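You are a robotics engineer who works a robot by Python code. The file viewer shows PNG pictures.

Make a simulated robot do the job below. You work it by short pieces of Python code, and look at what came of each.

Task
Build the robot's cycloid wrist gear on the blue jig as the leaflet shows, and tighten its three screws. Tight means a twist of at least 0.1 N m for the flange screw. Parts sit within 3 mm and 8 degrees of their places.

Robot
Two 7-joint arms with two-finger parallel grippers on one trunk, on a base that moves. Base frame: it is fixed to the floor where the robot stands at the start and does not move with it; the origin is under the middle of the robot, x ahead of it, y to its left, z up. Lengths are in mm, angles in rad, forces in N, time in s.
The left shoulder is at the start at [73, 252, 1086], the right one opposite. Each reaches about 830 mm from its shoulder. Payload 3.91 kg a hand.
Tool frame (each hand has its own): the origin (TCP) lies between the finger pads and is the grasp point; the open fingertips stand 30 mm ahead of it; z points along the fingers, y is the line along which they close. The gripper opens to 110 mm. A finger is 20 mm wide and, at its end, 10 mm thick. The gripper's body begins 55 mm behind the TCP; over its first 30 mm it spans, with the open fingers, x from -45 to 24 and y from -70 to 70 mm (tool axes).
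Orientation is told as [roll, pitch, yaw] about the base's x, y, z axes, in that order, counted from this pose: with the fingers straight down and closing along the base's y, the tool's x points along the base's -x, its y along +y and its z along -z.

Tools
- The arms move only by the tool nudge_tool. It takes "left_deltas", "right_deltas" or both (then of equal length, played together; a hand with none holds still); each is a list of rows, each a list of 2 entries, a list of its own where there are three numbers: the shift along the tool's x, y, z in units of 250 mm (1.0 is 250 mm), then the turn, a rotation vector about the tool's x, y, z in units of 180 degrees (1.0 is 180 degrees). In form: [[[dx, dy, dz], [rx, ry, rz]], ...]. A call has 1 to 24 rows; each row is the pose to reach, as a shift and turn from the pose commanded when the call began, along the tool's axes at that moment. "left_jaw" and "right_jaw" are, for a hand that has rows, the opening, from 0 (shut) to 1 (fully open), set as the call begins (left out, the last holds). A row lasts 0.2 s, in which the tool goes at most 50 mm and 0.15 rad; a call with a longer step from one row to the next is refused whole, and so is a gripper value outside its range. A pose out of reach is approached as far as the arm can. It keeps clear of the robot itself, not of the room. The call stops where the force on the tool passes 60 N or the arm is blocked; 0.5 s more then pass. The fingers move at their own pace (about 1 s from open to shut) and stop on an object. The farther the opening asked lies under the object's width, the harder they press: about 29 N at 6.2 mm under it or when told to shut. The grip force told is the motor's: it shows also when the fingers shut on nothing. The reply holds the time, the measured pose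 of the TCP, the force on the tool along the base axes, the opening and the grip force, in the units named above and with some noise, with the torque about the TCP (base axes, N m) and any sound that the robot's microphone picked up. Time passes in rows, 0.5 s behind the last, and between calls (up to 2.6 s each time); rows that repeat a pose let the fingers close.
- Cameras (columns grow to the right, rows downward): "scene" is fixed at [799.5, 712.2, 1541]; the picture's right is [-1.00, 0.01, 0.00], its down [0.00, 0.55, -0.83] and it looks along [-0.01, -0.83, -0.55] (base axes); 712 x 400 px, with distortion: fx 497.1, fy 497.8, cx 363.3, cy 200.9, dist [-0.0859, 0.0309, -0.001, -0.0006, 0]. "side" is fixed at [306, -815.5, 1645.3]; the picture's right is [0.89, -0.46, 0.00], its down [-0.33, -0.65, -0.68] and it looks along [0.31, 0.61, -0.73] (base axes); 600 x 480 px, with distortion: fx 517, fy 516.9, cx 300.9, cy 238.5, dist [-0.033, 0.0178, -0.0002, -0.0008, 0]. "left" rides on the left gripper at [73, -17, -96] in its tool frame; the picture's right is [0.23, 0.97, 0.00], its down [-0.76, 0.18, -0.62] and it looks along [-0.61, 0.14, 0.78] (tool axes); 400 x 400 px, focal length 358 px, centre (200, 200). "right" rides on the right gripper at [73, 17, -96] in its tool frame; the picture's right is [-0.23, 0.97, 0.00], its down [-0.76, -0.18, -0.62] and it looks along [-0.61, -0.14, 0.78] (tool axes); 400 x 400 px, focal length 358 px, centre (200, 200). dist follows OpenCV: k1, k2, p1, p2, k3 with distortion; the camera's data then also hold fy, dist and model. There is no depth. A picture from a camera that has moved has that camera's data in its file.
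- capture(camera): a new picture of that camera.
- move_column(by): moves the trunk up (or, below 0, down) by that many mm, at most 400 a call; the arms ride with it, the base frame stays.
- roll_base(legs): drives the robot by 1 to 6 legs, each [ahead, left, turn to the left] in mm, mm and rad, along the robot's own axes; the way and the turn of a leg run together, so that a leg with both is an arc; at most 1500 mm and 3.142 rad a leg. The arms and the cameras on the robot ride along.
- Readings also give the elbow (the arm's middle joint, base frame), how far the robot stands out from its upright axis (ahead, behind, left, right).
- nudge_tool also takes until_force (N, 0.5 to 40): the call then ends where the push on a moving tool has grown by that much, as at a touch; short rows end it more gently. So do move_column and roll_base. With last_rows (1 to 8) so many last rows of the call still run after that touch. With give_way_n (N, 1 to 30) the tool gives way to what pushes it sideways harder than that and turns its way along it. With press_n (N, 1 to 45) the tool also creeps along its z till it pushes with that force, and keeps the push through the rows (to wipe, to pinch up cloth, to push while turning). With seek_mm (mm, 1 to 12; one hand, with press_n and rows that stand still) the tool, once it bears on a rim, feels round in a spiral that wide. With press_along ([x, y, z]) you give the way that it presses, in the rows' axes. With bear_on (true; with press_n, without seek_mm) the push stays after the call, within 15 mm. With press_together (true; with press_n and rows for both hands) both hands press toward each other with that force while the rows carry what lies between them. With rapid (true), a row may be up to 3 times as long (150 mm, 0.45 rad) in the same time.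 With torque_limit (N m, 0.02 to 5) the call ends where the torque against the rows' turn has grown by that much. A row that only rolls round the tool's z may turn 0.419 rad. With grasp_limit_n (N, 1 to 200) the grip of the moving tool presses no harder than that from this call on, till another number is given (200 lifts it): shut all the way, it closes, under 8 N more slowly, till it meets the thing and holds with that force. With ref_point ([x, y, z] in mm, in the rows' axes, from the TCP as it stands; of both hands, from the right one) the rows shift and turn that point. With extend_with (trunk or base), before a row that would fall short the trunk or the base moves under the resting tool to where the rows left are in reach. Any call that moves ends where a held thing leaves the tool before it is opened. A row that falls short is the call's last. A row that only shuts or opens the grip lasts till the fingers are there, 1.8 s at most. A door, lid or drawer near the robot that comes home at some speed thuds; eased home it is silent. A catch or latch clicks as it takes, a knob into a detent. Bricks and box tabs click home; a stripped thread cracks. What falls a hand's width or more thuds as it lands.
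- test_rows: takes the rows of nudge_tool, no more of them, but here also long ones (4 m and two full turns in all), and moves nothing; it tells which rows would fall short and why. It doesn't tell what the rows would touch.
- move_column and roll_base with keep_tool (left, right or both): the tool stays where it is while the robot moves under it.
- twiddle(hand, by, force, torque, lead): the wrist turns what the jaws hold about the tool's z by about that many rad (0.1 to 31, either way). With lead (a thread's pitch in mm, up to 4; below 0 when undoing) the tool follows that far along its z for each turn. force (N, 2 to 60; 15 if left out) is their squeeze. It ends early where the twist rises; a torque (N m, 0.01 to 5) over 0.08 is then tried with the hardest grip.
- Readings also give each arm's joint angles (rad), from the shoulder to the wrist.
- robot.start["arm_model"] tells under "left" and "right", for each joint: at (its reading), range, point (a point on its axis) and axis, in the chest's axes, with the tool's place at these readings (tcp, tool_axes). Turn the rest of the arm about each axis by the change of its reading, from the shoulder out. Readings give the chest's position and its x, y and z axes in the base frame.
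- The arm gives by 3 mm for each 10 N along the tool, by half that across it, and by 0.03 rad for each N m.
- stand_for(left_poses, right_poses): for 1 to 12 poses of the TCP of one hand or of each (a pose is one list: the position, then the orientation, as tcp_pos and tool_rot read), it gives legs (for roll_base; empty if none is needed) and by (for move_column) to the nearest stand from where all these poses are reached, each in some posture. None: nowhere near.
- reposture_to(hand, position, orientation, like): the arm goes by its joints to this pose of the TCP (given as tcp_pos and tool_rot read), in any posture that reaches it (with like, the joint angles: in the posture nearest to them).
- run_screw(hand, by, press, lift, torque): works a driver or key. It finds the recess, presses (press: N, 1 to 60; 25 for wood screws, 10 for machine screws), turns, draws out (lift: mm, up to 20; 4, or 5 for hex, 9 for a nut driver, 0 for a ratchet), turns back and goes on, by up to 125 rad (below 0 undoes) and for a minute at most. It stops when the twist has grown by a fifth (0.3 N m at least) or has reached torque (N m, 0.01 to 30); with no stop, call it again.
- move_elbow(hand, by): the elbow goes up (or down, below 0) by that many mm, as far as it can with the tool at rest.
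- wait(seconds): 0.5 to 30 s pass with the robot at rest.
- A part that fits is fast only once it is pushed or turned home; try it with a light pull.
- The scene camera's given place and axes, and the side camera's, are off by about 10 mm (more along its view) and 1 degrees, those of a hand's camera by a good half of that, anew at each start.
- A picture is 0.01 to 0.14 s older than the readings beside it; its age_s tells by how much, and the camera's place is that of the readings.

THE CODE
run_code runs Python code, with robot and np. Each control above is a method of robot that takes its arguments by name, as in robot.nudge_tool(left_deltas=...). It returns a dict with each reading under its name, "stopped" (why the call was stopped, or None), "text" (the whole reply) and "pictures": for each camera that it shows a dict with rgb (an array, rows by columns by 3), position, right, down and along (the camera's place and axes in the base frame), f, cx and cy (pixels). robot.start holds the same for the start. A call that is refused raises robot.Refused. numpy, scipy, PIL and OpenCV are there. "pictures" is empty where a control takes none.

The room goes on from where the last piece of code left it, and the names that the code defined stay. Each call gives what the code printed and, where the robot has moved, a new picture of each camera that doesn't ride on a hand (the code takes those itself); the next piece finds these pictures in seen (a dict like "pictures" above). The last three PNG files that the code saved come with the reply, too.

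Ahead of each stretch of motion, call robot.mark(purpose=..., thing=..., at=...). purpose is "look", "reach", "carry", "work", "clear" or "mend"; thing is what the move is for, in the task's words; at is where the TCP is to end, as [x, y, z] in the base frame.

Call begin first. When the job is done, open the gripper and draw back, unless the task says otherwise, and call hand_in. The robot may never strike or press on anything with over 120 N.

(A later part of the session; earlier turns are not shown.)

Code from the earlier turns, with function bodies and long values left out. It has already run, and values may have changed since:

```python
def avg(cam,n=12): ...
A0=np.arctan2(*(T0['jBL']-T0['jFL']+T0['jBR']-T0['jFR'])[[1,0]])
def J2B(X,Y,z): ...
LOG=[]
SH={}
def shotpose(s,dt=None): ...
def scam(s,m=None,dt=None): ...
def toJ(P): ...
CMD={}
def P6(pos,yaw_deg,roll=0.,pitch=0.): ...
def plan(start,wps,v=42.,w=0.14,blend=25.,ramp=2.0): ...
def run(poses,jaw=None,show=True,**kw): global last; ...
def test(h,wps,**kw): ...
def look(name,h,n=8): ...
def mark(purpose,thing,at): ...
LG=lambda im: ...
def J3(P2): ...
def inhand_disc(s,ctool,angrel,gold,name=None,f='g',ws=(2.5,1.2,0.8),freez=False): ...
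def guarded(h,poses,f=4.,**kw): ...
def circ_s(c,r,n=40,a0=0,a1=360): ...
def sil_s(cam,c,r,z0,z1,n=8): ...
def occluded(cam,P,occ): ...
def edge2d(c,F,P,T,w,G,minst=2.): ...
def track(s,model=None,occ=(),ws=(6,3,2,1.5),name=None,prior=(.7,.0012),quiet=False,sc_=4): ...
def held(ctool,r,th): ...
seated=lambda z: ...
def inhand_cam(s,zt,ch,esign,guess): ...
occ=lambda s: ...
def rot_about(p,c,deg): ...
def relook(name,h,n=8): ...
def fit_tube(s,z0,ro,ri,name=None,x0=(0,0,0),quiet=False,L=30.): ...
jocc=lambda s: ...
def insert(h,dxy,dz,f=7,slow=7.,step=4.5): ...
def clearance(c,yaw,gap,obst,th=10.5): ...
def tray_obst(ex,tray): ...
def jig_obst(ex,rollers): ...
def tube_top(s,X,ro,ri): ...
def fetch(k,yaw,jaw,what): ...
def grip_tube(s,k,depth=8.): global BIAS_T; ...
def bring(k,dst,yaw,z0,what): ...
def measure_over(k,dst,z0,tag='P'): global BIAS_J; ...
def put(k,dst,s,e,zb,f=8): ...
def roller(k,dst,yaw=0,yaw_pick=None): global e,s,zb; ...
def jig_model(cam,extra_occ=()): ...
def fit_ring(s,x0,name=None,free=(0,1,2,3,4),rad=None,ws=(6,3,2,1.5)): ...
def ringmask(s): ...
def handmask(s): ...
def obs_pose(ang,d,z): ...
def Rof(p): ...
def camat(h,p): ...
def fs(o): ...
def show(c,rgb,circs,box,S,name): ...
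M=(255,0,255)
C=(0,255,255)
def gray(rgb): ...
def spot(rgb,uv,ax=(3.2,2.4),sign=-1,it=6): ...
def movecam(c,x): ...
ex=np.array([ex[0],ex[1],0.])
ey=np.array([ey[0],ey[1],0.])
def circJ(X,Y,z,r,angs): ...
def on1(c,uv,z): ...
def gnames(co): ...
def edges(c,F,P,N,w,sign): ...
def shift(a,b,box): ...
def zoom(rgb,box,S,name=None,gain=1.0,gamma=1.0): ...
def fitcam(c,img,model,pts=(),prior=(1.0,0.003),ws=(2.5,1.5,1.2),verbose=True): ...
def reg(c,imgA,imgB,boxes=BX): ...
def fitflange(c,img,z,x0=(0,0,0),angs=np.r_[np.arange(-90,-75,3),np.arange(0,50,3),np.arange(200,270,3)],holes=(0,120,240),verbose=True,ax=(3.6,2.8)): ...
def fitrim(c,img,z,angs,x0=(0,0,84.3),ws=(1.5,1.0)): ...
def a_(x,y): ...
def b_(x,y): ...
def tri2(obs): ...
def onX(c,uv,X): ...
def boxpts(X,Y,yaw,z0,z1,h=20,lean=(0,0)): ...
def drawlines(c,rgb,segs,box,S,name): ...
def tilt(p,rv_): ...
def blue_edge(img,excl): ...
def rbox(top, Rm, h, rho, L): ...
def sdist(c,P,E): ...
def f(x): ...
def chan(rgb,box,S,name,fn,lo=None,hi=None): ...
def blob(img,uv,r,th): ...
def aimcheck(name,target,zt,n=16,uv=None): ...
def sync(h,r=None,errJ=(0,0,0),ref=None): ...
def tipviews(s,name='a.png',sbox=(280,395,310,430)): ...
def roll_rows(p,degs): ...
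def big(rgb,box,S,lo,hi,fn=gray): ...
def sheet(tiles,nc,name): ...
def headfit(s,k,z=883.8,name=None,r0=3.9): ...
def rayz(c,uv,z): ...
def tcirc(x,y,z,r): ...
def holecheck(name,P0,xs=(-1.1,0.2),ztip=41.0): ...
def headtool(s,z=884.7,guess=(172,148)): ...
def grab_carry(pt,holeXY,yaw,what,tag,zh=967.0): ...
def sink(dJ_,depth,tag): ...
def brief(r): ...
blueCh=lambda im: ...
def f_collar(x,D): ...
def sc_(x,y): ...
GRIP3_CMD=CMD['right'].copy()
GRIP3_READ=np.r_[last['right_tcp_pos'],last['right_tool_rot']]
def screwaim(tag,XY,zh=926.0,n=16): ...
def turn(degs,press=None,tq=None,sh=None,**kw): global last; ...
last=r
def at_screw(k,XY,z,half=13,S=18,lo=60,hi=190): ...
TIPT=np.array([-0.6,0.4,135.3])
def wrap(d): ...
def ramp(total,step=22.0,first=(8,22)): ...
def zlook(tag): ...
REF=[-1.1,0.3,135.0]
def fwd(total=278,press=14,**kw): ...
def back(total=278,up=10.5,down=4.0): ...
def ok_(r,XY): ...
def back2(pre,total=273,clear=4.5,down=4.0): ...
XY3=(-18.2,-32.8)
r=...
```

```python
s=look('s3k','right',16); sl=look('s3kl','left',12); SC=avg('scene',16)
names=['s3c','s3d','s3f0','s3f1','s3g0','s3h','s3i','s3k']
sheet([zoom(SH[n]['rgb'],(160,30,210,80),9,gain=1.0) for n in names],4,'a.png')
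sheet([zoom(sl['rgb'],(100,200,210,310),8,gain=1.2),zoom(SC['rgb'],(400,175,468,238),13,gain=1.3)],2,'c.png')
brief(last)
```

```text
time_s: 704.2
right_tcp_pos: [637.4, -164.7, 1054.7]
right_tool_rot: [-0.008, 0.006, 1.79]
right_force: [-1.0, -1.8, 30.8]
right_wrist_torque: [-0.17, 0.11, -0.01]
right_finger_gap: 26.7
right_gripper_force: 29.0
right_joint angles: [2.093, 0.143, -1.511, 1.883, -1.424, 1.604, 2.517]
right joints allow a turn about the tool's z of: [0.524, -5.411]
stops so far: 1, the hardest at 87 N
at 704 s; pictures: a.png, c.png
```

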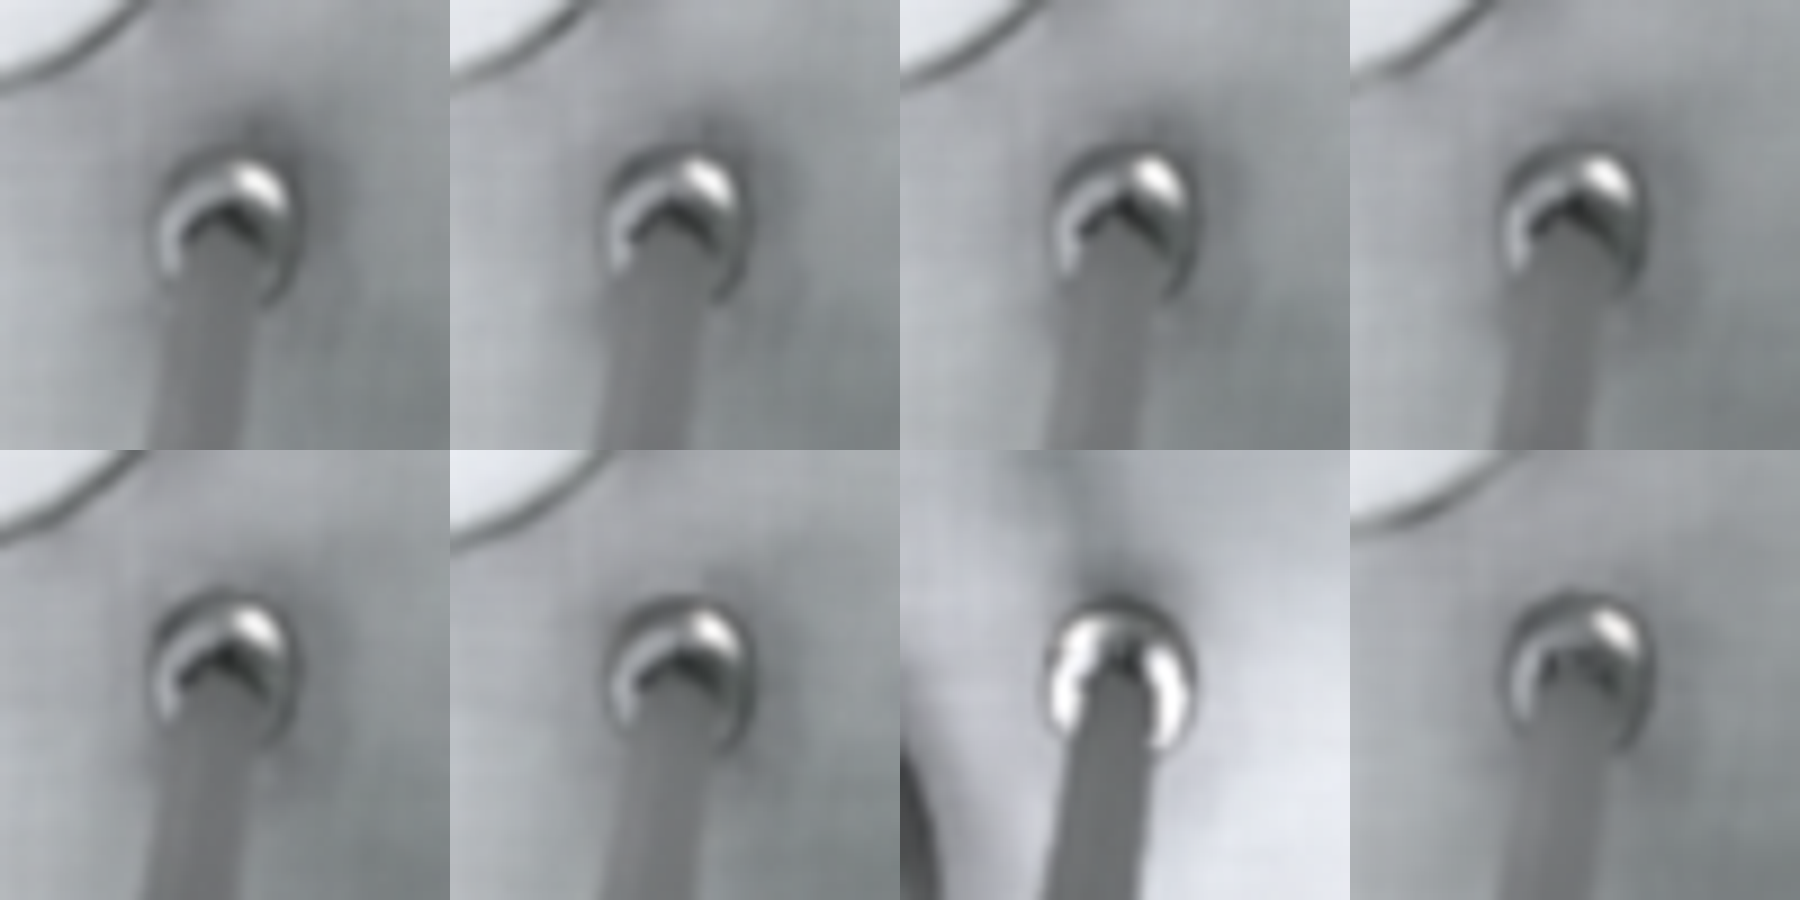

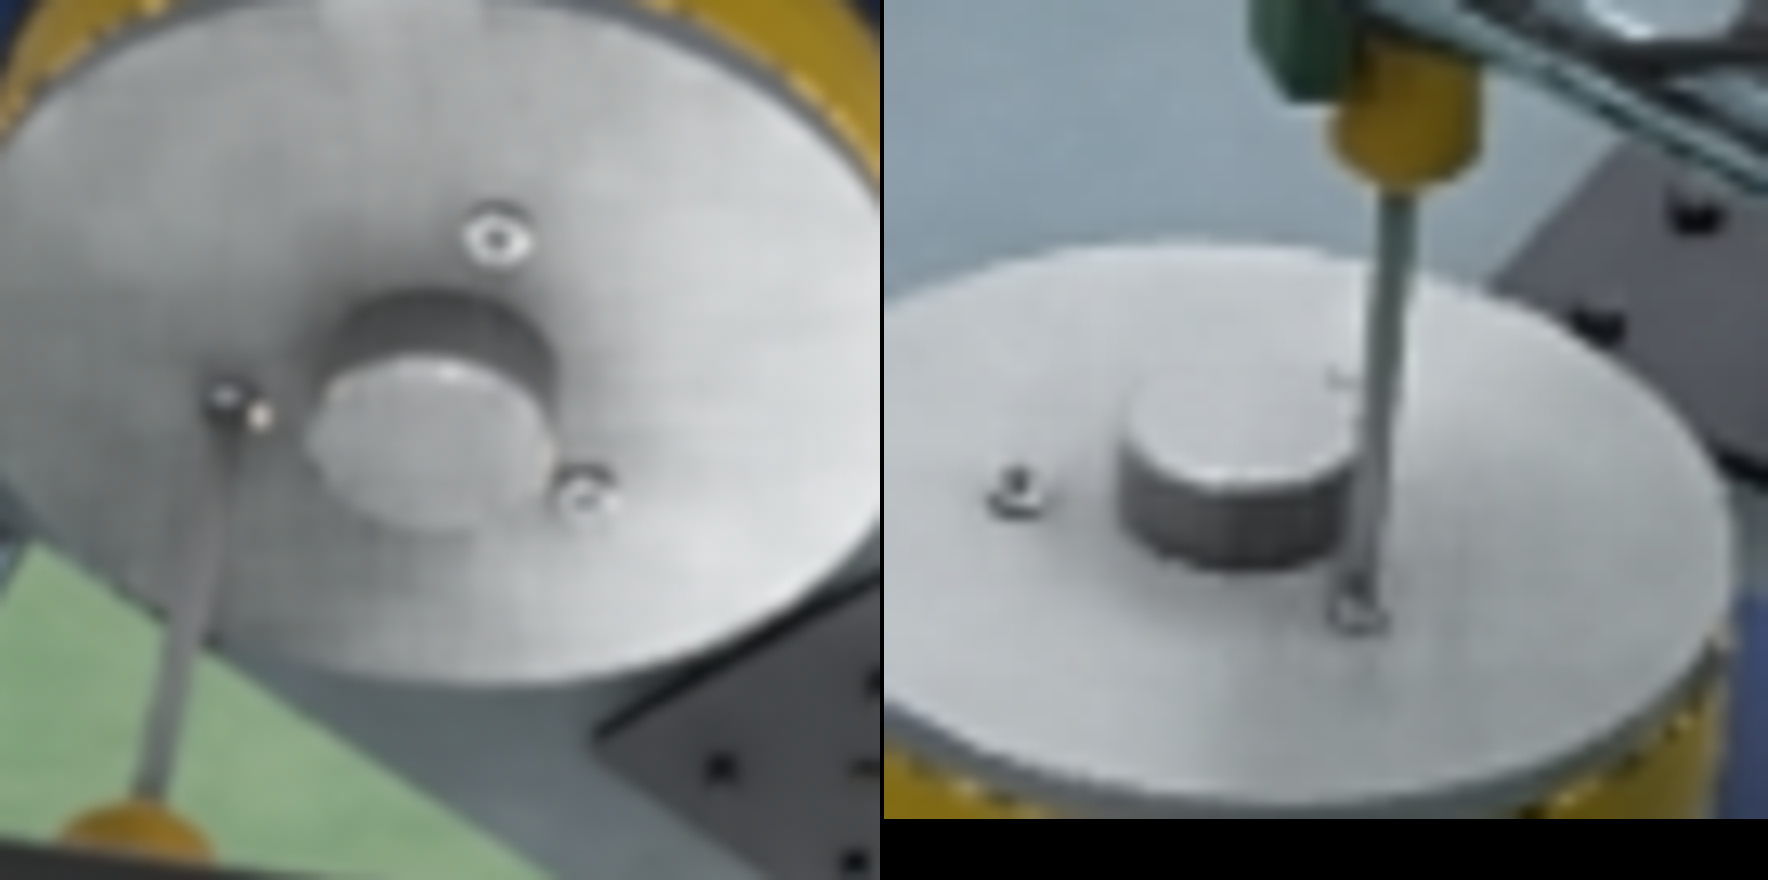

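```python
mark('work','screw 3: final tightening with the hand driver',J2B(XY3[0],XY3[1],1054))
r=back2(13.0,total=160)
r=turn([0,0,0],press=14,ref_point=REF)
s=zlook('s3l')
sheet([zoom(SH[n]['rgb'],(160,30,210,80),9,gain=1.0) for n in ['s3k','s3l']],2,'a.png')
```

```text
t 706.8 stop: None | axis at tip [-18.6 -33.4 919.8] yaw -64.3 j7 -0.25 F [0.1, -1.3, 2.5] None T [-0.11, -0.01, 0.0] tilt [0.004 0.008] ['stops so far: 1, the hardest at 87 N']
t 707.5 stop: None | axis at tip [-18.3 -31.4 919.6] yaw -64.2 j7 -0.25 F [0.2, -1.1, 14.4] [0.0, -1.71, 9.7] T [-0.28, 0.06, -0.03] tilt [0.006 0.013] ['stops so far: 1, the hardest at 87 N']
    s3l tcp z 1054.44 axis [-18.3 -32.7]
at 708 s; pictures: scene, side, a.png
```

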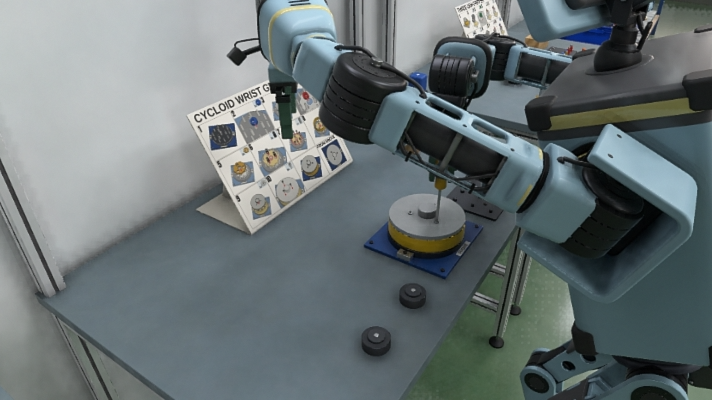

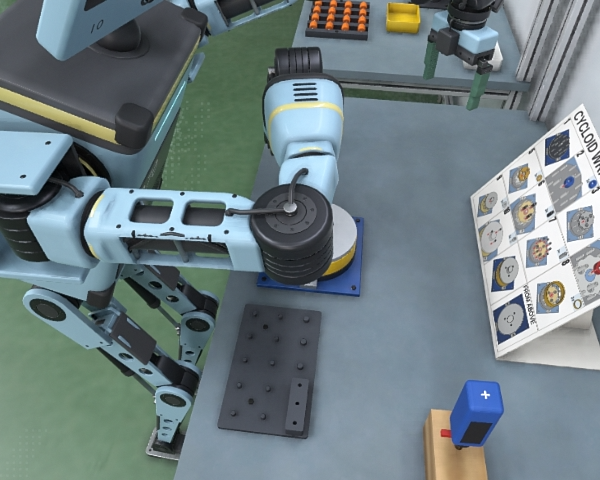

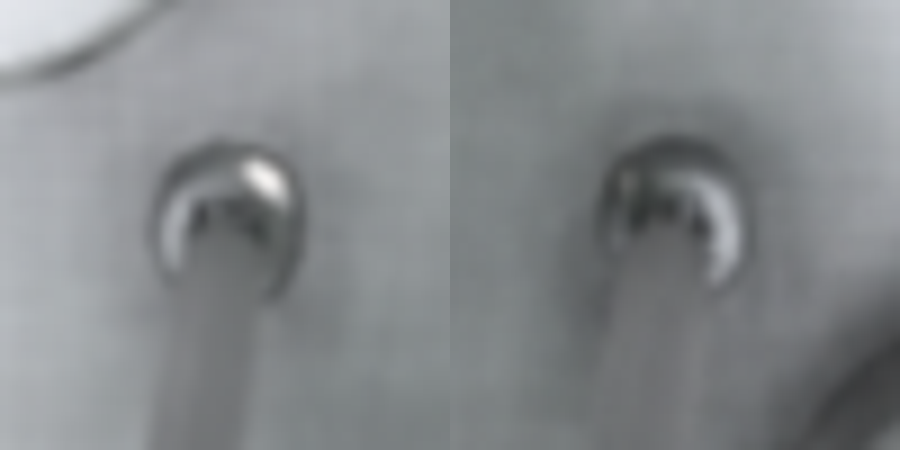

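```python
degs=[0,0,0]+list(np.arange(1,22)*4.5)
r=turn(degs,press=42,ref_point=REF,tq=0.17)
s=zlook('s3m')
sheet([zoom(SH[n]['rgb'],(160,30,210,80),9,gain=1.0) for n in ['s3l','s3m']],2,'a.png')
```

```text
t 709.8 stop: stopped in row 9 (right hand): the torque grew by the amount asked; the commanded pose is now the measured one | axis at tip [-22.1 -31.9 918.6] yaw -84.0 j7 0.094 F [-1.9, 0.3, 0.4] None T [0.07, 0.09, 0.01] tilt [0.003 0.011] ['stops so far: 1, the hardest at 87 N', 'stopped in row 9 (right hand): the torque grew by the amount asked; the commanded pose is now the measured one']
    s3m tcp z 1054.03 axis [-20.4 -33. ]
at 710 s; pictures: scene, side, a.png
```

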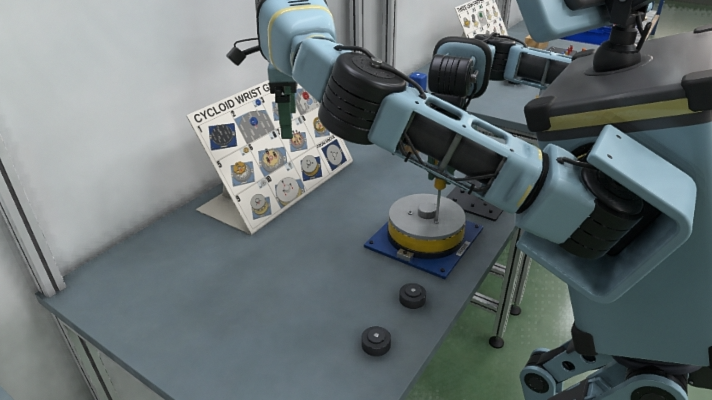

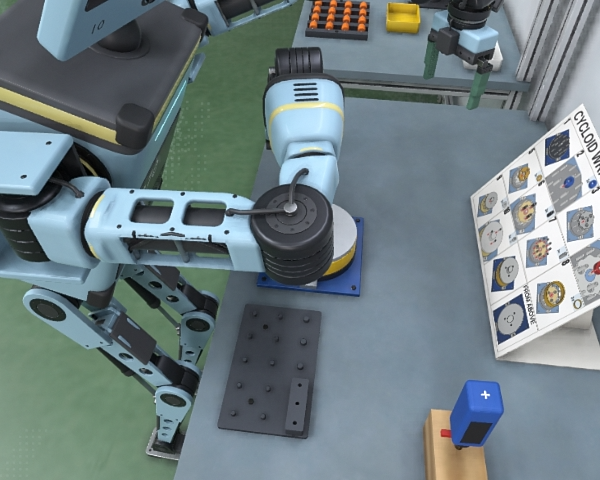

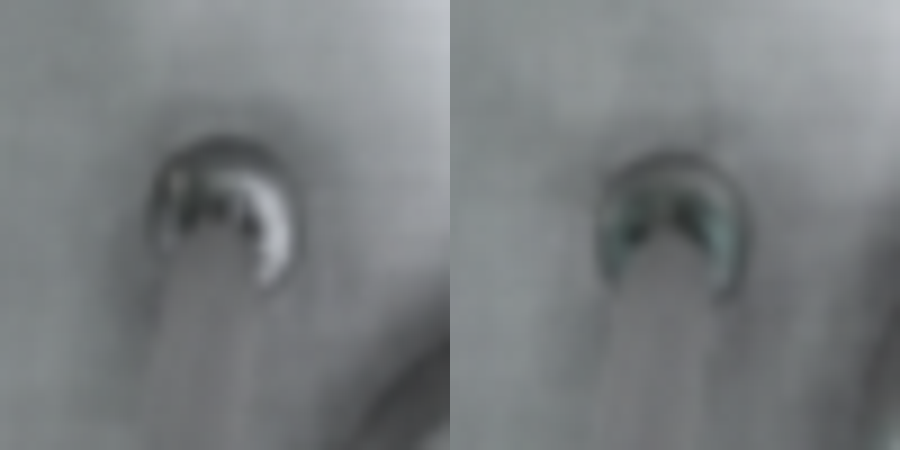

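```python
r=turn([0,0,0,0,2,4,6,8,10,12,12,12,12],press=40,ref_point=REF,tq=0.21)
print(r['text'])
s=zlook('s3n')
```

```text
t 712.0 stop: stopped in row 7 (right hand): the torque grew by the amount asked; the commanded pose is now the measured one | axis at tip [-20.8 -32.  919.5] yaw -88.2 j7 0.166 F [-0.8, 0.1, 3.2] None T [0.03, 0.26, 0.0] tilt [0.01  0.005] ['stops so far: 1, the hardest at 87 N', 'stopped in row 7 (right hand): the torque grew by the amount asked; the commanded pose is now the measured one']
time_s: 712.0
left_tcp_pos: [939.7, -181.6, 1169.2]
left_tool_rot: [0.003, -0.001, -3.081]
left_force: [0.1, -0.3, -0.8]
left_wrist_torque: [0.01, 0.02, 0.02]
left_finger_gap: 109.3
left_gripper_force: 0.0
left_joint angles: [2.337, 0.342, -1.747, 0.944, -1.25, 1.742, 1.241]
left_elbow: [793.6, 87.5, 1293.3]
right_tcp_pos: [638.5, -160.9, 1054.8]
right_tool_rot: [0.005, -0.01, -2.122]
right_force: [-0.8, 0.1, 3.2]
right_wrist_torque: [0.03, 0.26, 0.0]
right_finger_gap: 26.7
right_gripper_force: 29.3
right_joint angles: [1.99, 0.115, -1.408, 1.873, -1.492, 1.73, 0.166]
right_elbow: [493.9, -431.0, 1196.6]
right joints allow a turn about the tool's z of: [2.793, -3.142]
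trunk travel left (down, up): [-441.0, 74.0]
robot x, y, heading: [316.7, -0.9, -0.579]
stands out: [690.0, 280.0, 409.0, 323.0]
chest position: [346.9, -17.1, 1188.3]
chest axes: [[0.7742, -0.5092, -0.3759], [0.5495, 0.8355, -0.0001], [0.3141, -0.2064, 0.9267]]
stops so far: 1, the hardest at 87 N
stopped in row 7 (right hand): the torque grew by the amount asked; the commanded pose is now the measured one
    s3n tcp z 1054.92 axis [-19.7 -32.7]
at 712 s; pictures: scene, side
```

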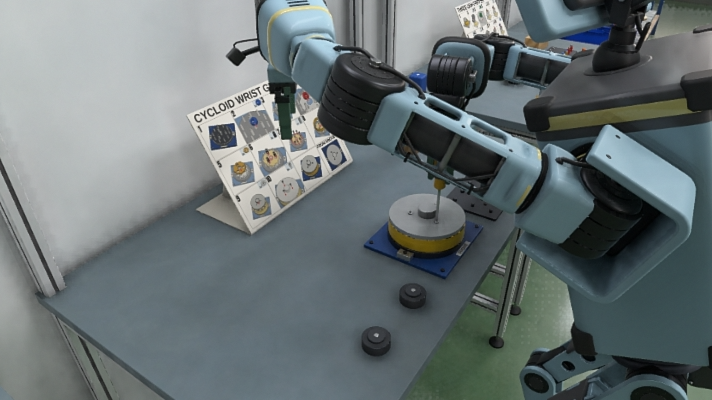

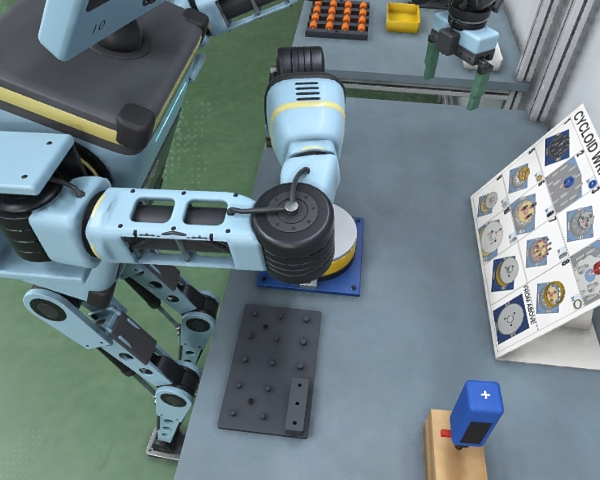

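```python
print(GRIP3_READ, GRIP3_CMD)
for g in (GRIP3_READ,GRIP3_CMD):
    g=np.array(g); print(toJ(g[:3]),np.degrees(g[5]-A0),g[3:5])
p=sync('right',ref=A0+np.radians(-88))
print(toJ(p[:3]),np.degrees(p[5]-A0))
print([k for k in SH.keys()][-80:])
```

```text
[ 594.5   -739.9    997.7      0.022    0.023    1.004] [ 595.917 -741.712  996.969    0.022    0.023   -5.278]
[485.454 249.208 997.7  ] 90.92116313780909 [0.022 0.023]
[486.187 251.388 996.969] -268.9854880180618 [0.022 0.023]
[ -22.163  -32.753 1054.8  ] -88.18544362008625
['S2', 'S3', 'OB5', 'S4', 'S5', 'S6', 'OB6', 'S7g', 'S7h', 'S8', 'S9', 'OB7', 'S10g', 'S10h', 'S11', 'E1', 'OB8', 'E2', 'V0', 'V0l', 'V1', 'V1l', 'V2', 'V3', 'V3l', 'D14', 'D15', 'Y0', 'Y1', 'Y2', 'W0', 'W0l', 'W1', 'W1l', 'W2', 'W2l', 'W3', 'W4', 'W5', 'W5l', 'W6', 'W7', 'W8', 'X0', 'X0l', 'X1', 'X2', 'X3', 'X4', 'X5', 'X6', 'X7', 'X8', 'X8l', 's2e', 's2f', 's2g', 's2gl', 's2h', 's2i', 's2j', 's3a', 's3al', 's3b', 's3bl', 's3c', 's3d', 's3e', 's3el', 's3f0', 's3f1', 's3g0', 's3h', 's3i', 's3j', 's3k', 's3kl', 's3l', 's3m', 's3n']
at 712 s; pictures: none, as the robot has not moved
```

```python
HOLE3=(487.8,246.9)
ph=P6(J2B(HOLE3[0],HOLE3[1],1070.),-269.)
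off=Rof(ph)@np.array([TIPT[0],TIPT[1],0]); ph[:3]-=off
first=p.copy(); first[2]+=4
w1=p.copy(); w1[2]=1104; w1[3:5]=0
w3=P6(J2B(470,130,1104.),-255.)
w4=ph.copy(); w4[2]=1098
pp=plan(first,[w1,w3,w4,ph],v=40,w=0.14,blend=40)
print(len(pp)); print(np.array([np.r_[toJ(q[:3]+Rof(q)@np.array(TIPT)),np.degrees(q[5]-A0)] for q in pp]).round(1))
test('right',[w1,w3,w4,ph])
SD=avg('side',12); zoom(SD['rgb'],(400,360,540,480),7,'a.png',gain=1.0)
```

```text
27
[[ -20.3  -31.7  939.   -88.3]
 [  -7.6  -27.8  962.9  -92.8]
 [  15.1  -20.4  968.6 -100.6]
 [  38.   -12.9  968.7 -108.3]
 [  60.9   -5.4  968.7 -116.1]
 [  83.8    2.   968.7 -123.9]
 [ 106.7    9.5  968.7 -131.6]
 [ 129.5   17.   968.7 -139.4]
 [ 152.4   24.5  968.7 -147.1]
 [ 175.2   31.9  968.7 -154.9]
 [ 198.    39.4  968.7 -162.6]
 [ 220.9   46.9  968.7 -170.4]
 [ 243.7   54.4  968.7 -178.1]
 [ 266.5   61.9  968.7 -185.9]
 [ 289.3   69.5  968.7 -193.7]
 [ 312.    77.   968.7 -201.4]
 [ 334.8   84.6  968.7 -209.2]
 [ 357.6   92.1  968.7 -216.9]
 [ 380.4   99.7  968.7 -224.7]
 [ 403.2  107.3  968.7 -232.4]
 [ 426.   114.9  968.7 -240.2]
 [ 448.3  124.6  968.6 -247.9]
 [ 468.1  145.8  967.8 -255.7]
 [ 477.8  182.9  966.  -261.4]
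 [ 483.8  221.1  963.5 -265.9]
 [ 487.8  246.7  950.2 -269. ]
 [ 487.8  246.9  934.7 -269. ]]
test: 24 right hand would fall short: row 23, 24 (row 23: joint 7 at its end (1 is at the shoulder); short by 9.0 mm and 1.693 rad; another posture of the arm reaches the last pose; with extend_with the robot looks for a place from which the rows are in reach)
at 712 s; pictures: scene, side, a.png
```

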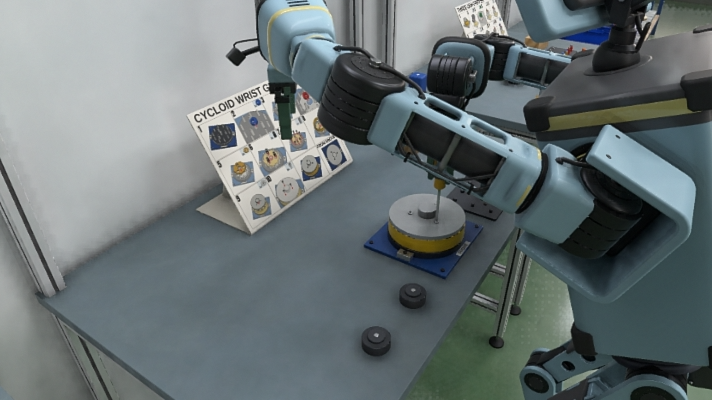

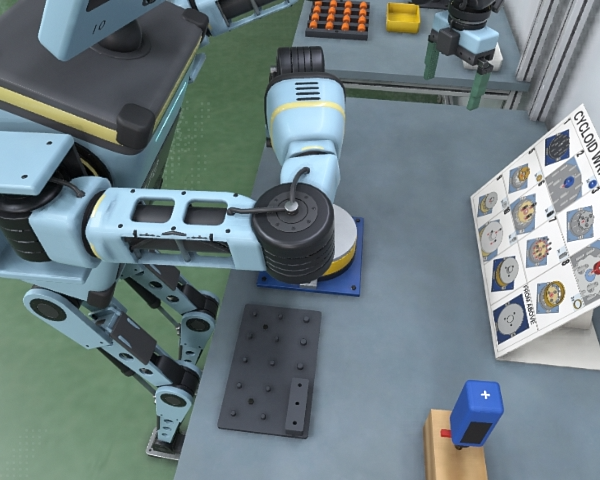

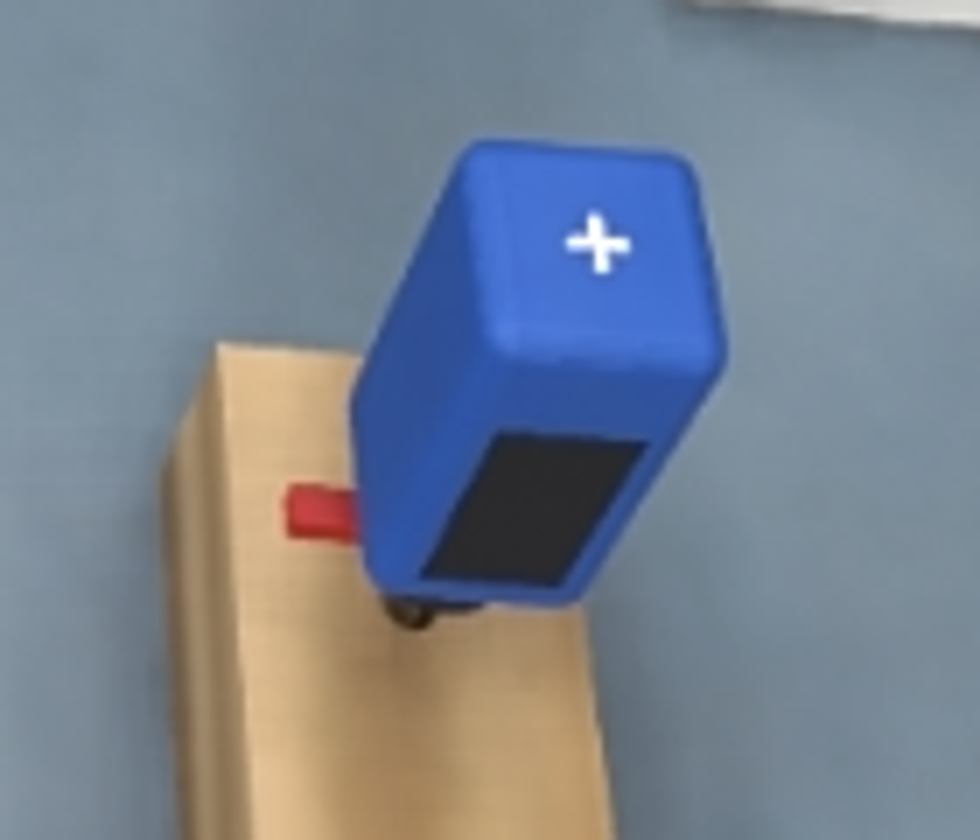

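```python
for r_ in LOG[::-1]:
    P=np.array(r_['right_tcp_pos']); j=toJ(P)
    if j[0]>440 and j[1]>200: print(r_['time_s'],j.round(1),np.round(np.degrees(r_['right_tool_rot'][2]-A0),1),r_['right_joint angles'],r_['right_finger_gap'],r_['right_elbow'])
for yw in (-266,-262):
    ph_=P6(J2B(HOLE3[0],HOLE3[1],1070.),yw); w4_=ph_.copy(); w4_[2]=1098; lo=ph_.copy(); lo[2]=990
    w3_=P6(J2B(470,130,1104.),yw+14)
    test('right',[w1,w3_,w4_,ph_,lo])
```

```text
476.8 [485.5 249.2 997.7] 90.9 [1.96, 0.634, -1.6, 0.609, -1.571, 1.588, 1.532] 26.8 [364.0, -539.5, 1188.4]
475.9 [484.1 248.1 999.5] 91.2 [1.962, 0.641, -1.602, 0.627, -1.571, 1.59, 1.536] 50.0 [363.6, -540.0, 1188.2]
474.3 [ 482.8  248.4 1093.1] 91.7 [2.121, 0.607, -1.595, 0.548, -1.56, 1.731, 1.484] 55.8 [368.6, -533.3, 1234.4]
test: 24 every row is in reach
test: 24 every row is in reach
at 712 s; pictures: scene, side
```

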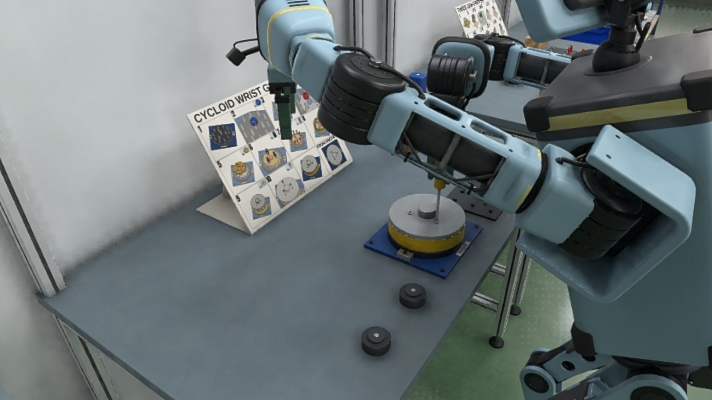

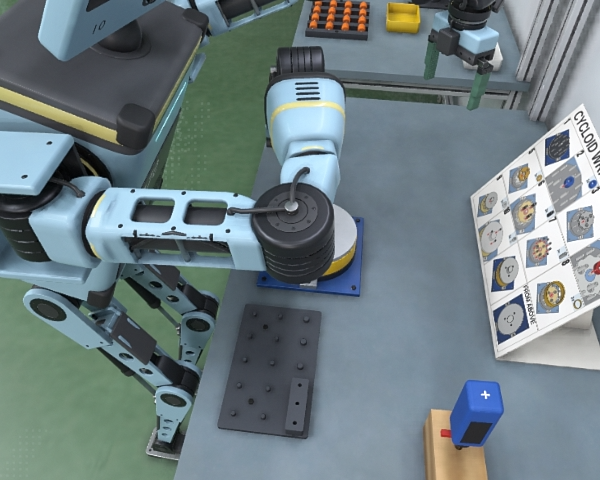

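```python
YW=-266.
ph=P6(J2B(HOLE3[0],HOLE3[1],1071.),YW); ph[:3]-=Rof(ph)@np.array([TIPT[0],TIPT[1],0])
w1=p.copy(); w1[2]=1104; w1[3:5]=0; w1[5]=A0+np.radians(-98)
w3=P6(J2B(470,130,1104.),-232.)
w4=ph.copy(); w4[2]=1098; w4[5]=A0+np.radians(-261)
first=p.copy(); first[2]+=5
pp=plan(first,[w1,w3,w4,ph],v=42,w=0.147,blend=40,ramp=1.2)
allp=np.vstack([first,pp]); print(len(allp))
print(np.array([np.r_[toJ(q[:3]+Rof(q)@np.array(TIPT)),np.degrees(q[5]-A0)] for q in allp]).round(1))
print(np.abs(np.diff(allp[:,5])).max(), np.linalg.norm(np.diff(allp[:,:3],axis=0),axis=1).max())
if len(allp)<=24:
    mark('carry','hand driver back to its block',ph)
    r=run({'right':allp})
    s=look('R0','right',16); c=scam(s); t,R=shotpose(s); tip=t+R@TIPT; print(toJ(t),toJ(tip))
    under=tip.copy(); under[2]=920
    A=show(c,s['rgb'],[(np.array(J2B(HOLE3[0],HOLE3[1],920.)),4.0,M),(under,4.0,(255,255,0)),(tip,2.5,C)],(150,10,220,90),12,'a.png')
    zoom(s['rgb'],(0,0,400,400),2,'b.png')
```

```text
23
[[ -20.2  -31.6  924.5  -88.2]
 [ -19.5  -31.6  945.1  -93.1]
 [  -5.   -27.   964.5 -101.5]
 [  22.4  -18.1  968.7 -109.9]
 [  53.3   -8.   968.7 -118.3]
 [  84.1    2.1  968.7 -126.7]
 [ 115.    12.2  968.7 -135.2]
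 [ 145.9   22.3  968.7 -143.6]
 [ 176.7   32.5  968.7 -152. ]
 [ 207.5   42.6  968.7 -160.4]
 [ 238.3   52.7  968.7 -168.8]
 [ 269.1   62.8  968.7 -177.2]
 [ 299.9   73.   968.7 -185.6]
 [ 330.7   83.2  968.7 -194. ]
 [ 361.5   93.4  968.7 -202.4]
 [ 392.2  103.6  968.7 -210.8]
 [ 423.   113.8  968.7 -219.2]
 [ 451.2  126.4  968.5 -227.6]
 [ 469.6  148.2  967.7 -236. ]
 [ 477.5  179.7  966.1 -244.4]
 [ 482.7  213.7  964.3 -252.9]
 [ 487.2  243.1  956.4 -261.3]
 [ 487.8  246.9  935.7 -266. ]]
0.14673453228100186 34.405239742311785
t=717.2 n=23 stopped=None ["right joints allow a turn about the tool's z of: [1.396, -4.363]", 'stops so far: 1, the hardest at 87 N']
  right J [ 489.8  245.9 1074.7] yaw -266.3 err [-1.9 -0.4  3.7] [-13.  -3.  -6.] F [-0.3, 0.1, -0.8] T [-0.03, 0.01, -0.05] gap 26.7 gf 28.1
[ 490.527  244.967 1074.013] [489.449 246.109 938.72 ]
at 717 s; pictures: scene, side, a.png, b.png
```

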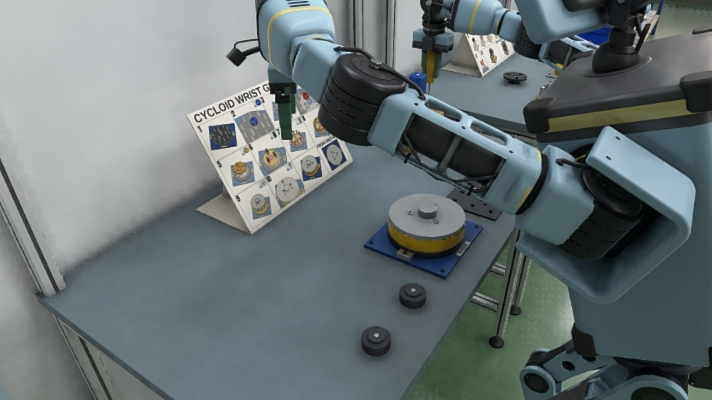

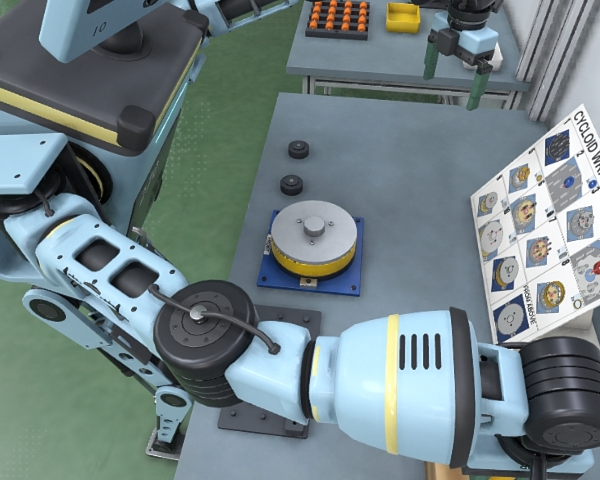

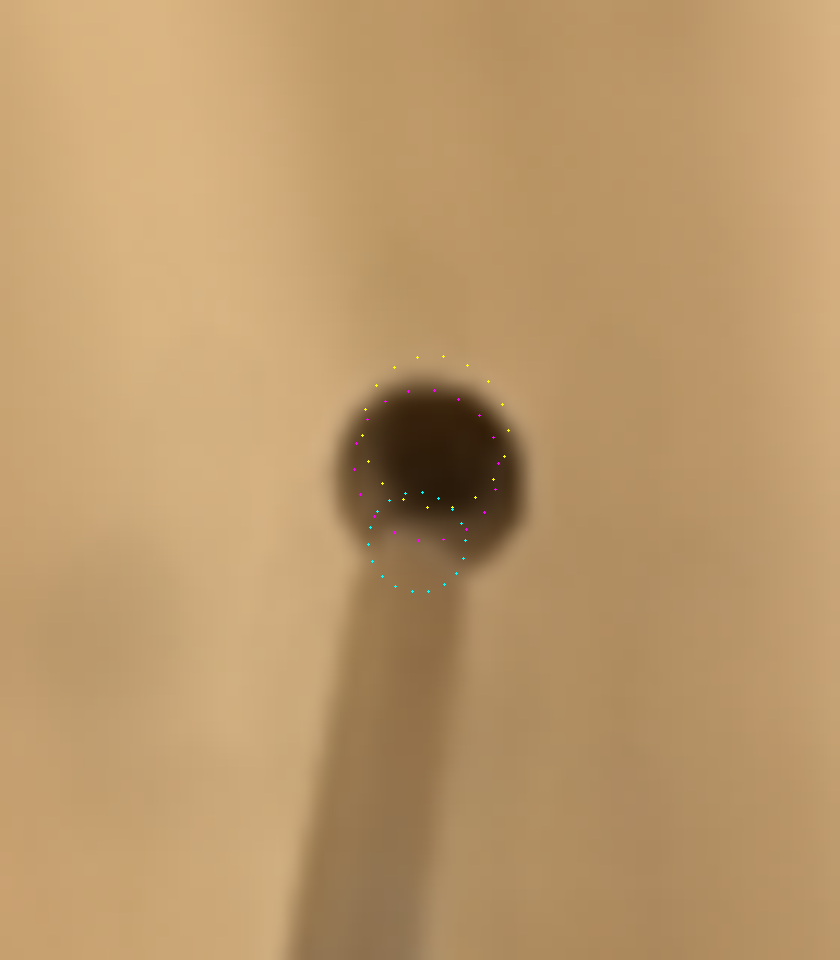

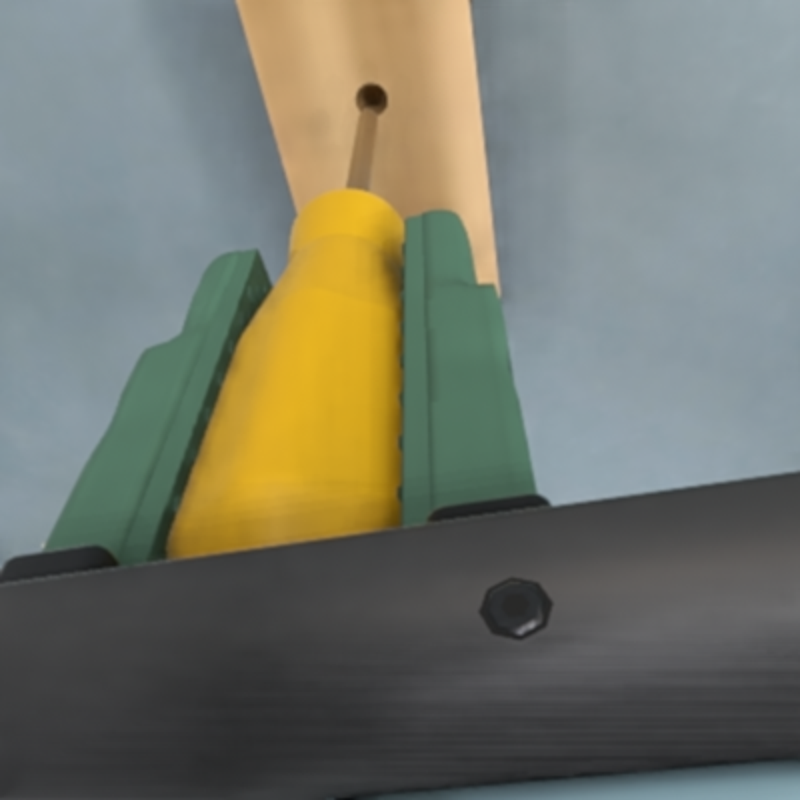

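```python
hp=rayz(c,(150+431/12-0.5,10+477/12-0.5),920.); print('hole',toJ(hp),'tip',toJ(tip),'z axis',R[:,2]@ex,R[:,2]@ey)
print('cmd',toJ(CMD['right'][:3]),CMD['right'][3:])
print(s.keys())
print(last['text'])
```

```text
hole [487.211 246.754 920.   ] tip [489.449 246.109 938.72 ] z axis -0.0037286710807478644 0.011673333369056516
cmd [ 488.371  247.341 1071.   ] [ 0.     0.    -5.225]
dict_keys(['h', 't', 'R', 'rgb', 'obs', 'pre', 'gap', 'r', 'dt', 'p', 'cmd'])
time_s: 717.2
left_tcp_pos: [937.9, -182.2, 1168.3]
left_tool_rot: [0.003, -0.001, -3.081]
left_force: [0.0, -0.1, -0.3]
left_wrist_torque: [-0.01, 0.03, 0.01]
left_finger_gap: 109.3
left_gripper_force: 0.1
left_joint angles: [2.344, 0.342, -1.745, 0.946, -1.25, 1.744, 1.243]
left_elbow: [798.4, 85.7, 1294.4]
right_tcp_pos: [589.4, -741.7, 1074.7]
right_tool_rot: [-0.013, -0.003, 1.052]
right_force: [-0.3, 0.1, -0.8]
right_wrist_torque: [-0.03, 0.01, -0.05]
right_finger_gap: 26.7
right_gripper_force: 28.1
right_joint angles: [2.086, 0.665, -1.513, 0.635, -1.616, 1.719, 1.478]
right_elbow: [355.8, -540.8, 1216.9]
right joints allow a turn about the tool's z of: [1.396, -4.363]
trunk travel left (down, up): [-441.0, 74.0]
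robot x, y, heading: [316.5, -0.8, -0.579]
stands out: [691.0, 280.0, 409.0, 573.0]
chest position: [346.5, -17.2, 1187.2]
chest axes: [[0.7729, -0.5083, -0.3797], [0.5495, 0.8355, -0.0001], [0.3173, -0.2086, 0.9251]]
stops so far: 1, the hardest at 87 N
at 717 s; pictures: none, as the robot has not moved
```

```python
p0=CMD['right'].copy()
p1=p0.copy(); p1[:3]+=-1.3*ex+0.3*ey; p1[2]=1064
pe=p1.copy(); pe[2]=987
zs=np.r_[np.arange(1059,995,-5.0),np.arange(996,986.9,-1.5)]
rows=[p1]+[np.r_[p1[:2],z,p1[3:]] for z in zs]
print(len(rows))
mark('carry','hand driver back into its hole',np.r_[pe[:2],991.5])
r=guarded('right',rows,f=5)
s=look('R1','right',8); zoom(s['rgb'],(0,0,400,400),2,'b.png')
```

```text
21
t=722.1 n=21 stopped=stopped in row 21 (right hand): the force on the tool changed by as much as was asked; the commanded pose now lies on the row's line, as far along as the tool got ["right joints allow a turn about the tool's z of: [1.396, -4.363]", 'stops so far: 1, the hardest at 87 N', "stopped in row 21 (right hand): the force on the tool changed by as much as was asked; the commanded pose now lies on the row's line, as far along as the tool got"]
  right J [488.1 247.9 990.5] yaw -266.2 err [-0.4 -1.   3.5] [-13.  -4.  -4.] F [-0.5, -0.4, 1.9] T [-0.02, 0.01, 0.0] gap 26.7 gf 29.0
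at 722 s; pictures: scene, side, b.png
```

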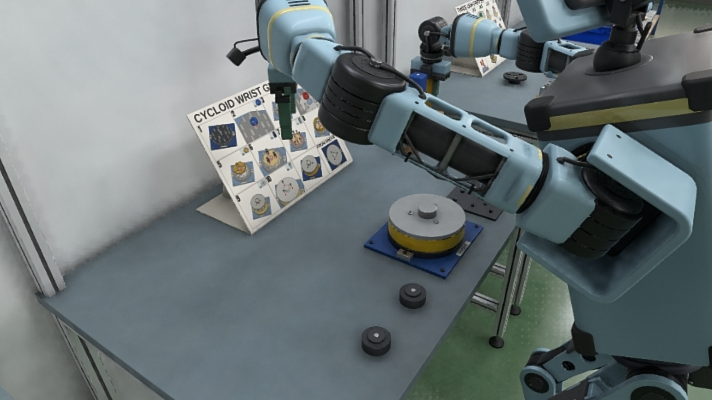

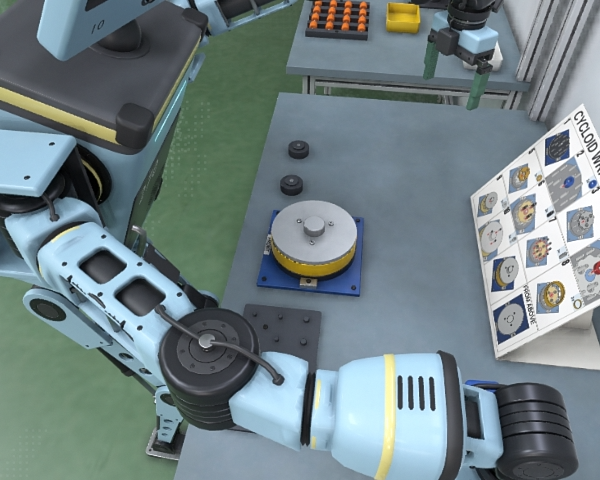

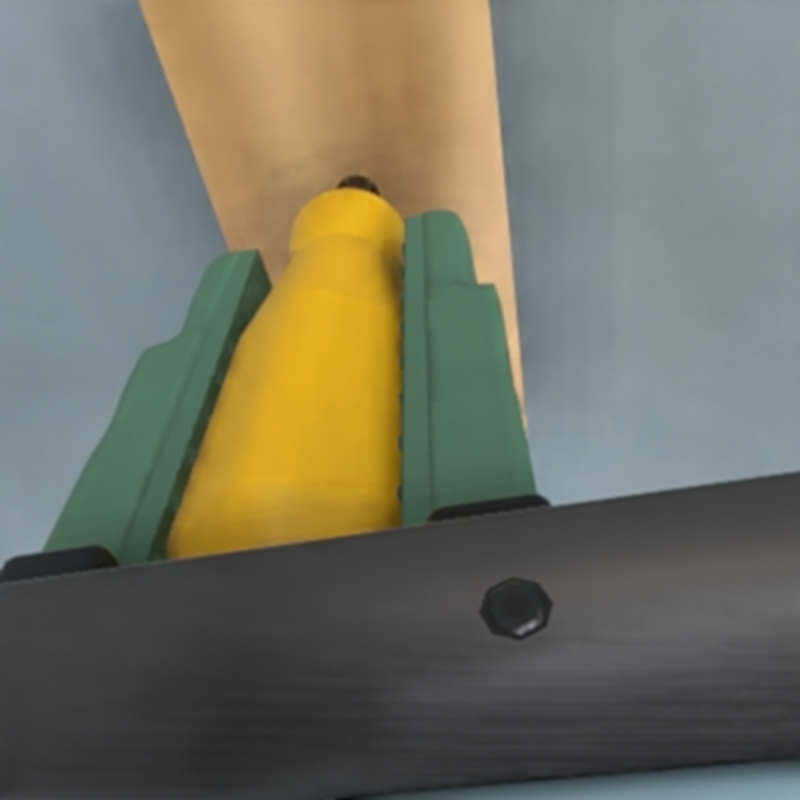

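```python
p0=CMD['right'].copy()
up=p0.copy(); up[2]=1135
end=P6(J2B(490,150,1150.),YW)
pp=plan(p0,[up,end],v=36,blend=30)
allp=np.vstack([p0,p0,p0,pp]); print(len(allp)); print(np.array([toJ(q[:3]) for q in allp]).round(0))
test('right',[up,end])
mark('clear','let go of the hand driver and draw back',end)
r=run({'right':allp},{'right':110})
s=look('R2','right',8); zoom(s['rgb'],(0,0,400,400),2,'b.png')
```

```text
12
[[ 487.  248.  990.]
 [ 487.  248.  990.]
 [ 487.  248.  990.]
 [ 487.  248. 1003.]
 [ 487.  248. 1028.]
 [ 487.  248. 1060.]
 [ 487.  248. 1092.]
 [ 487.  244. 1123.]
 [ 488.  219. 1139.]
 [ 489.  187. 1144.]
 [ 490.  162. 1148.]
 [ 490.  150. 1150.]]
test: 8 every row is in reach
t=725.9 n=12 stopped=None ["right joints allow a turn about the tool's z of: [1.222, -4.712]", 'stops so far: 1, the hardest at 87 N']
  right J [ 490.3  148.4 1150.4] yaw -266.3 err [-1.5  0.6  0.4] [-13.  -4.  -5.] F [-0.1, -0.1, 0.7] T [-0.01, 0.02, -0.02] gap 109.9 gf 0.0
at 726 s; pictures: scene, side, b.png
```

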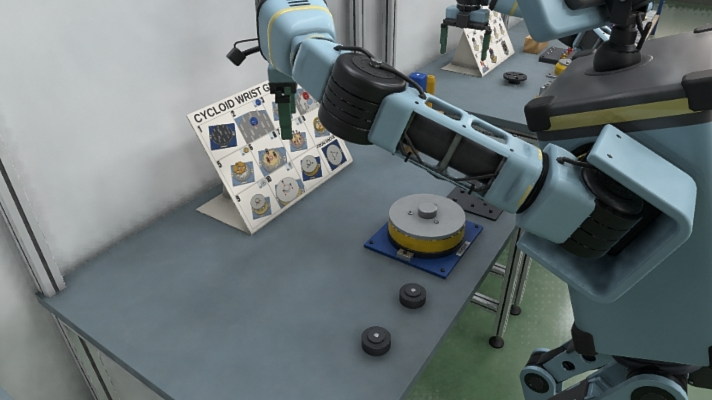

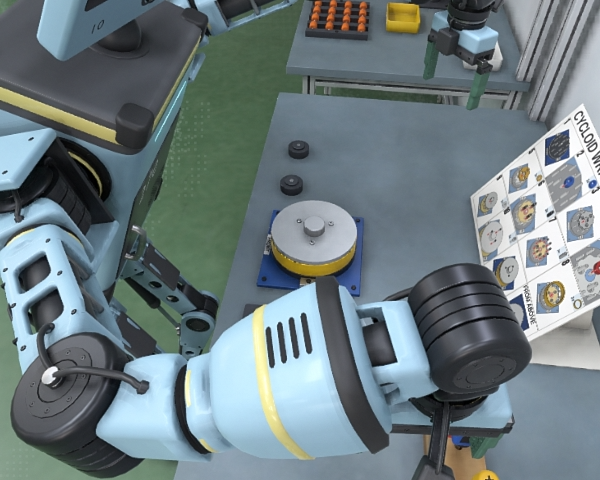

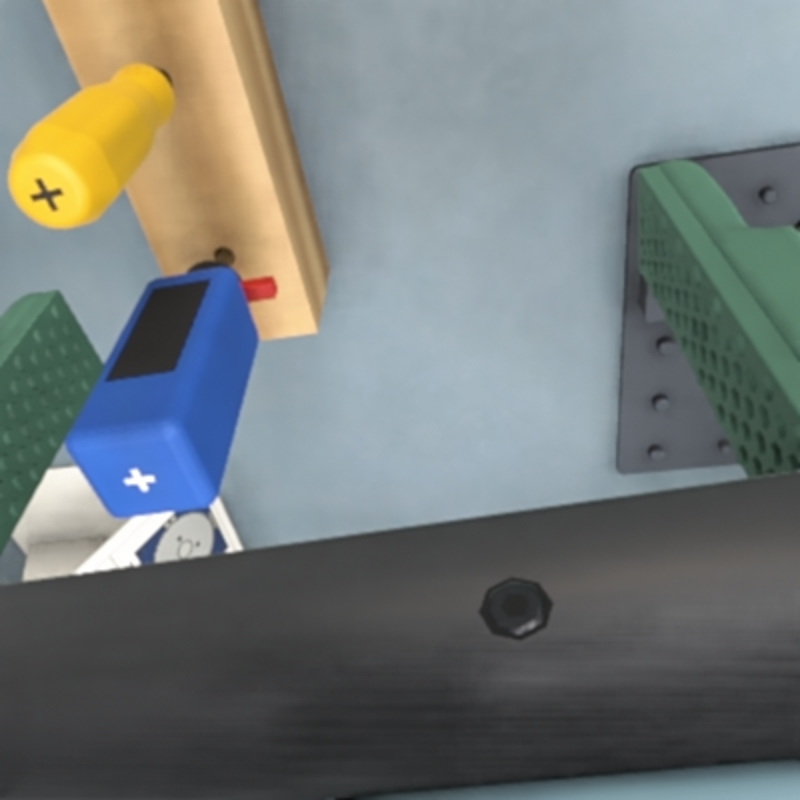

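```python
SC=avg('scene',20); SD=avg('side',20); sl=look('Fl','left',16)
sheet([zoom(SC['rgb'],(360,180,490,285),7,gain=1.15),zoom(SD['rgb'],(250,190,375,300),7,gain=1.1),zoom(sl['rgb'],(60,160,260,360),4,gain=1.1)],3,'a.png')
sheet([zoom(SC['rgb'],(180,75,360,240),6,gain=1.1),zoom(SD['rgb'],(465,100,600,365),4,gain=1.0)],2,'b.png')
st=robot.start['pictures']
sheet([zoom(st['scene']['rgb'],(0,0,712,400),1),zoom(SC['rgb'],(0,0,712,400),1),zoom(st['side']['rgb'],(0,0,600,480),1),zoom(SD['rgb'],(0,0,600,480),1)],2,'c.png')
```

```text
at 726 s; pictures: c.png
```

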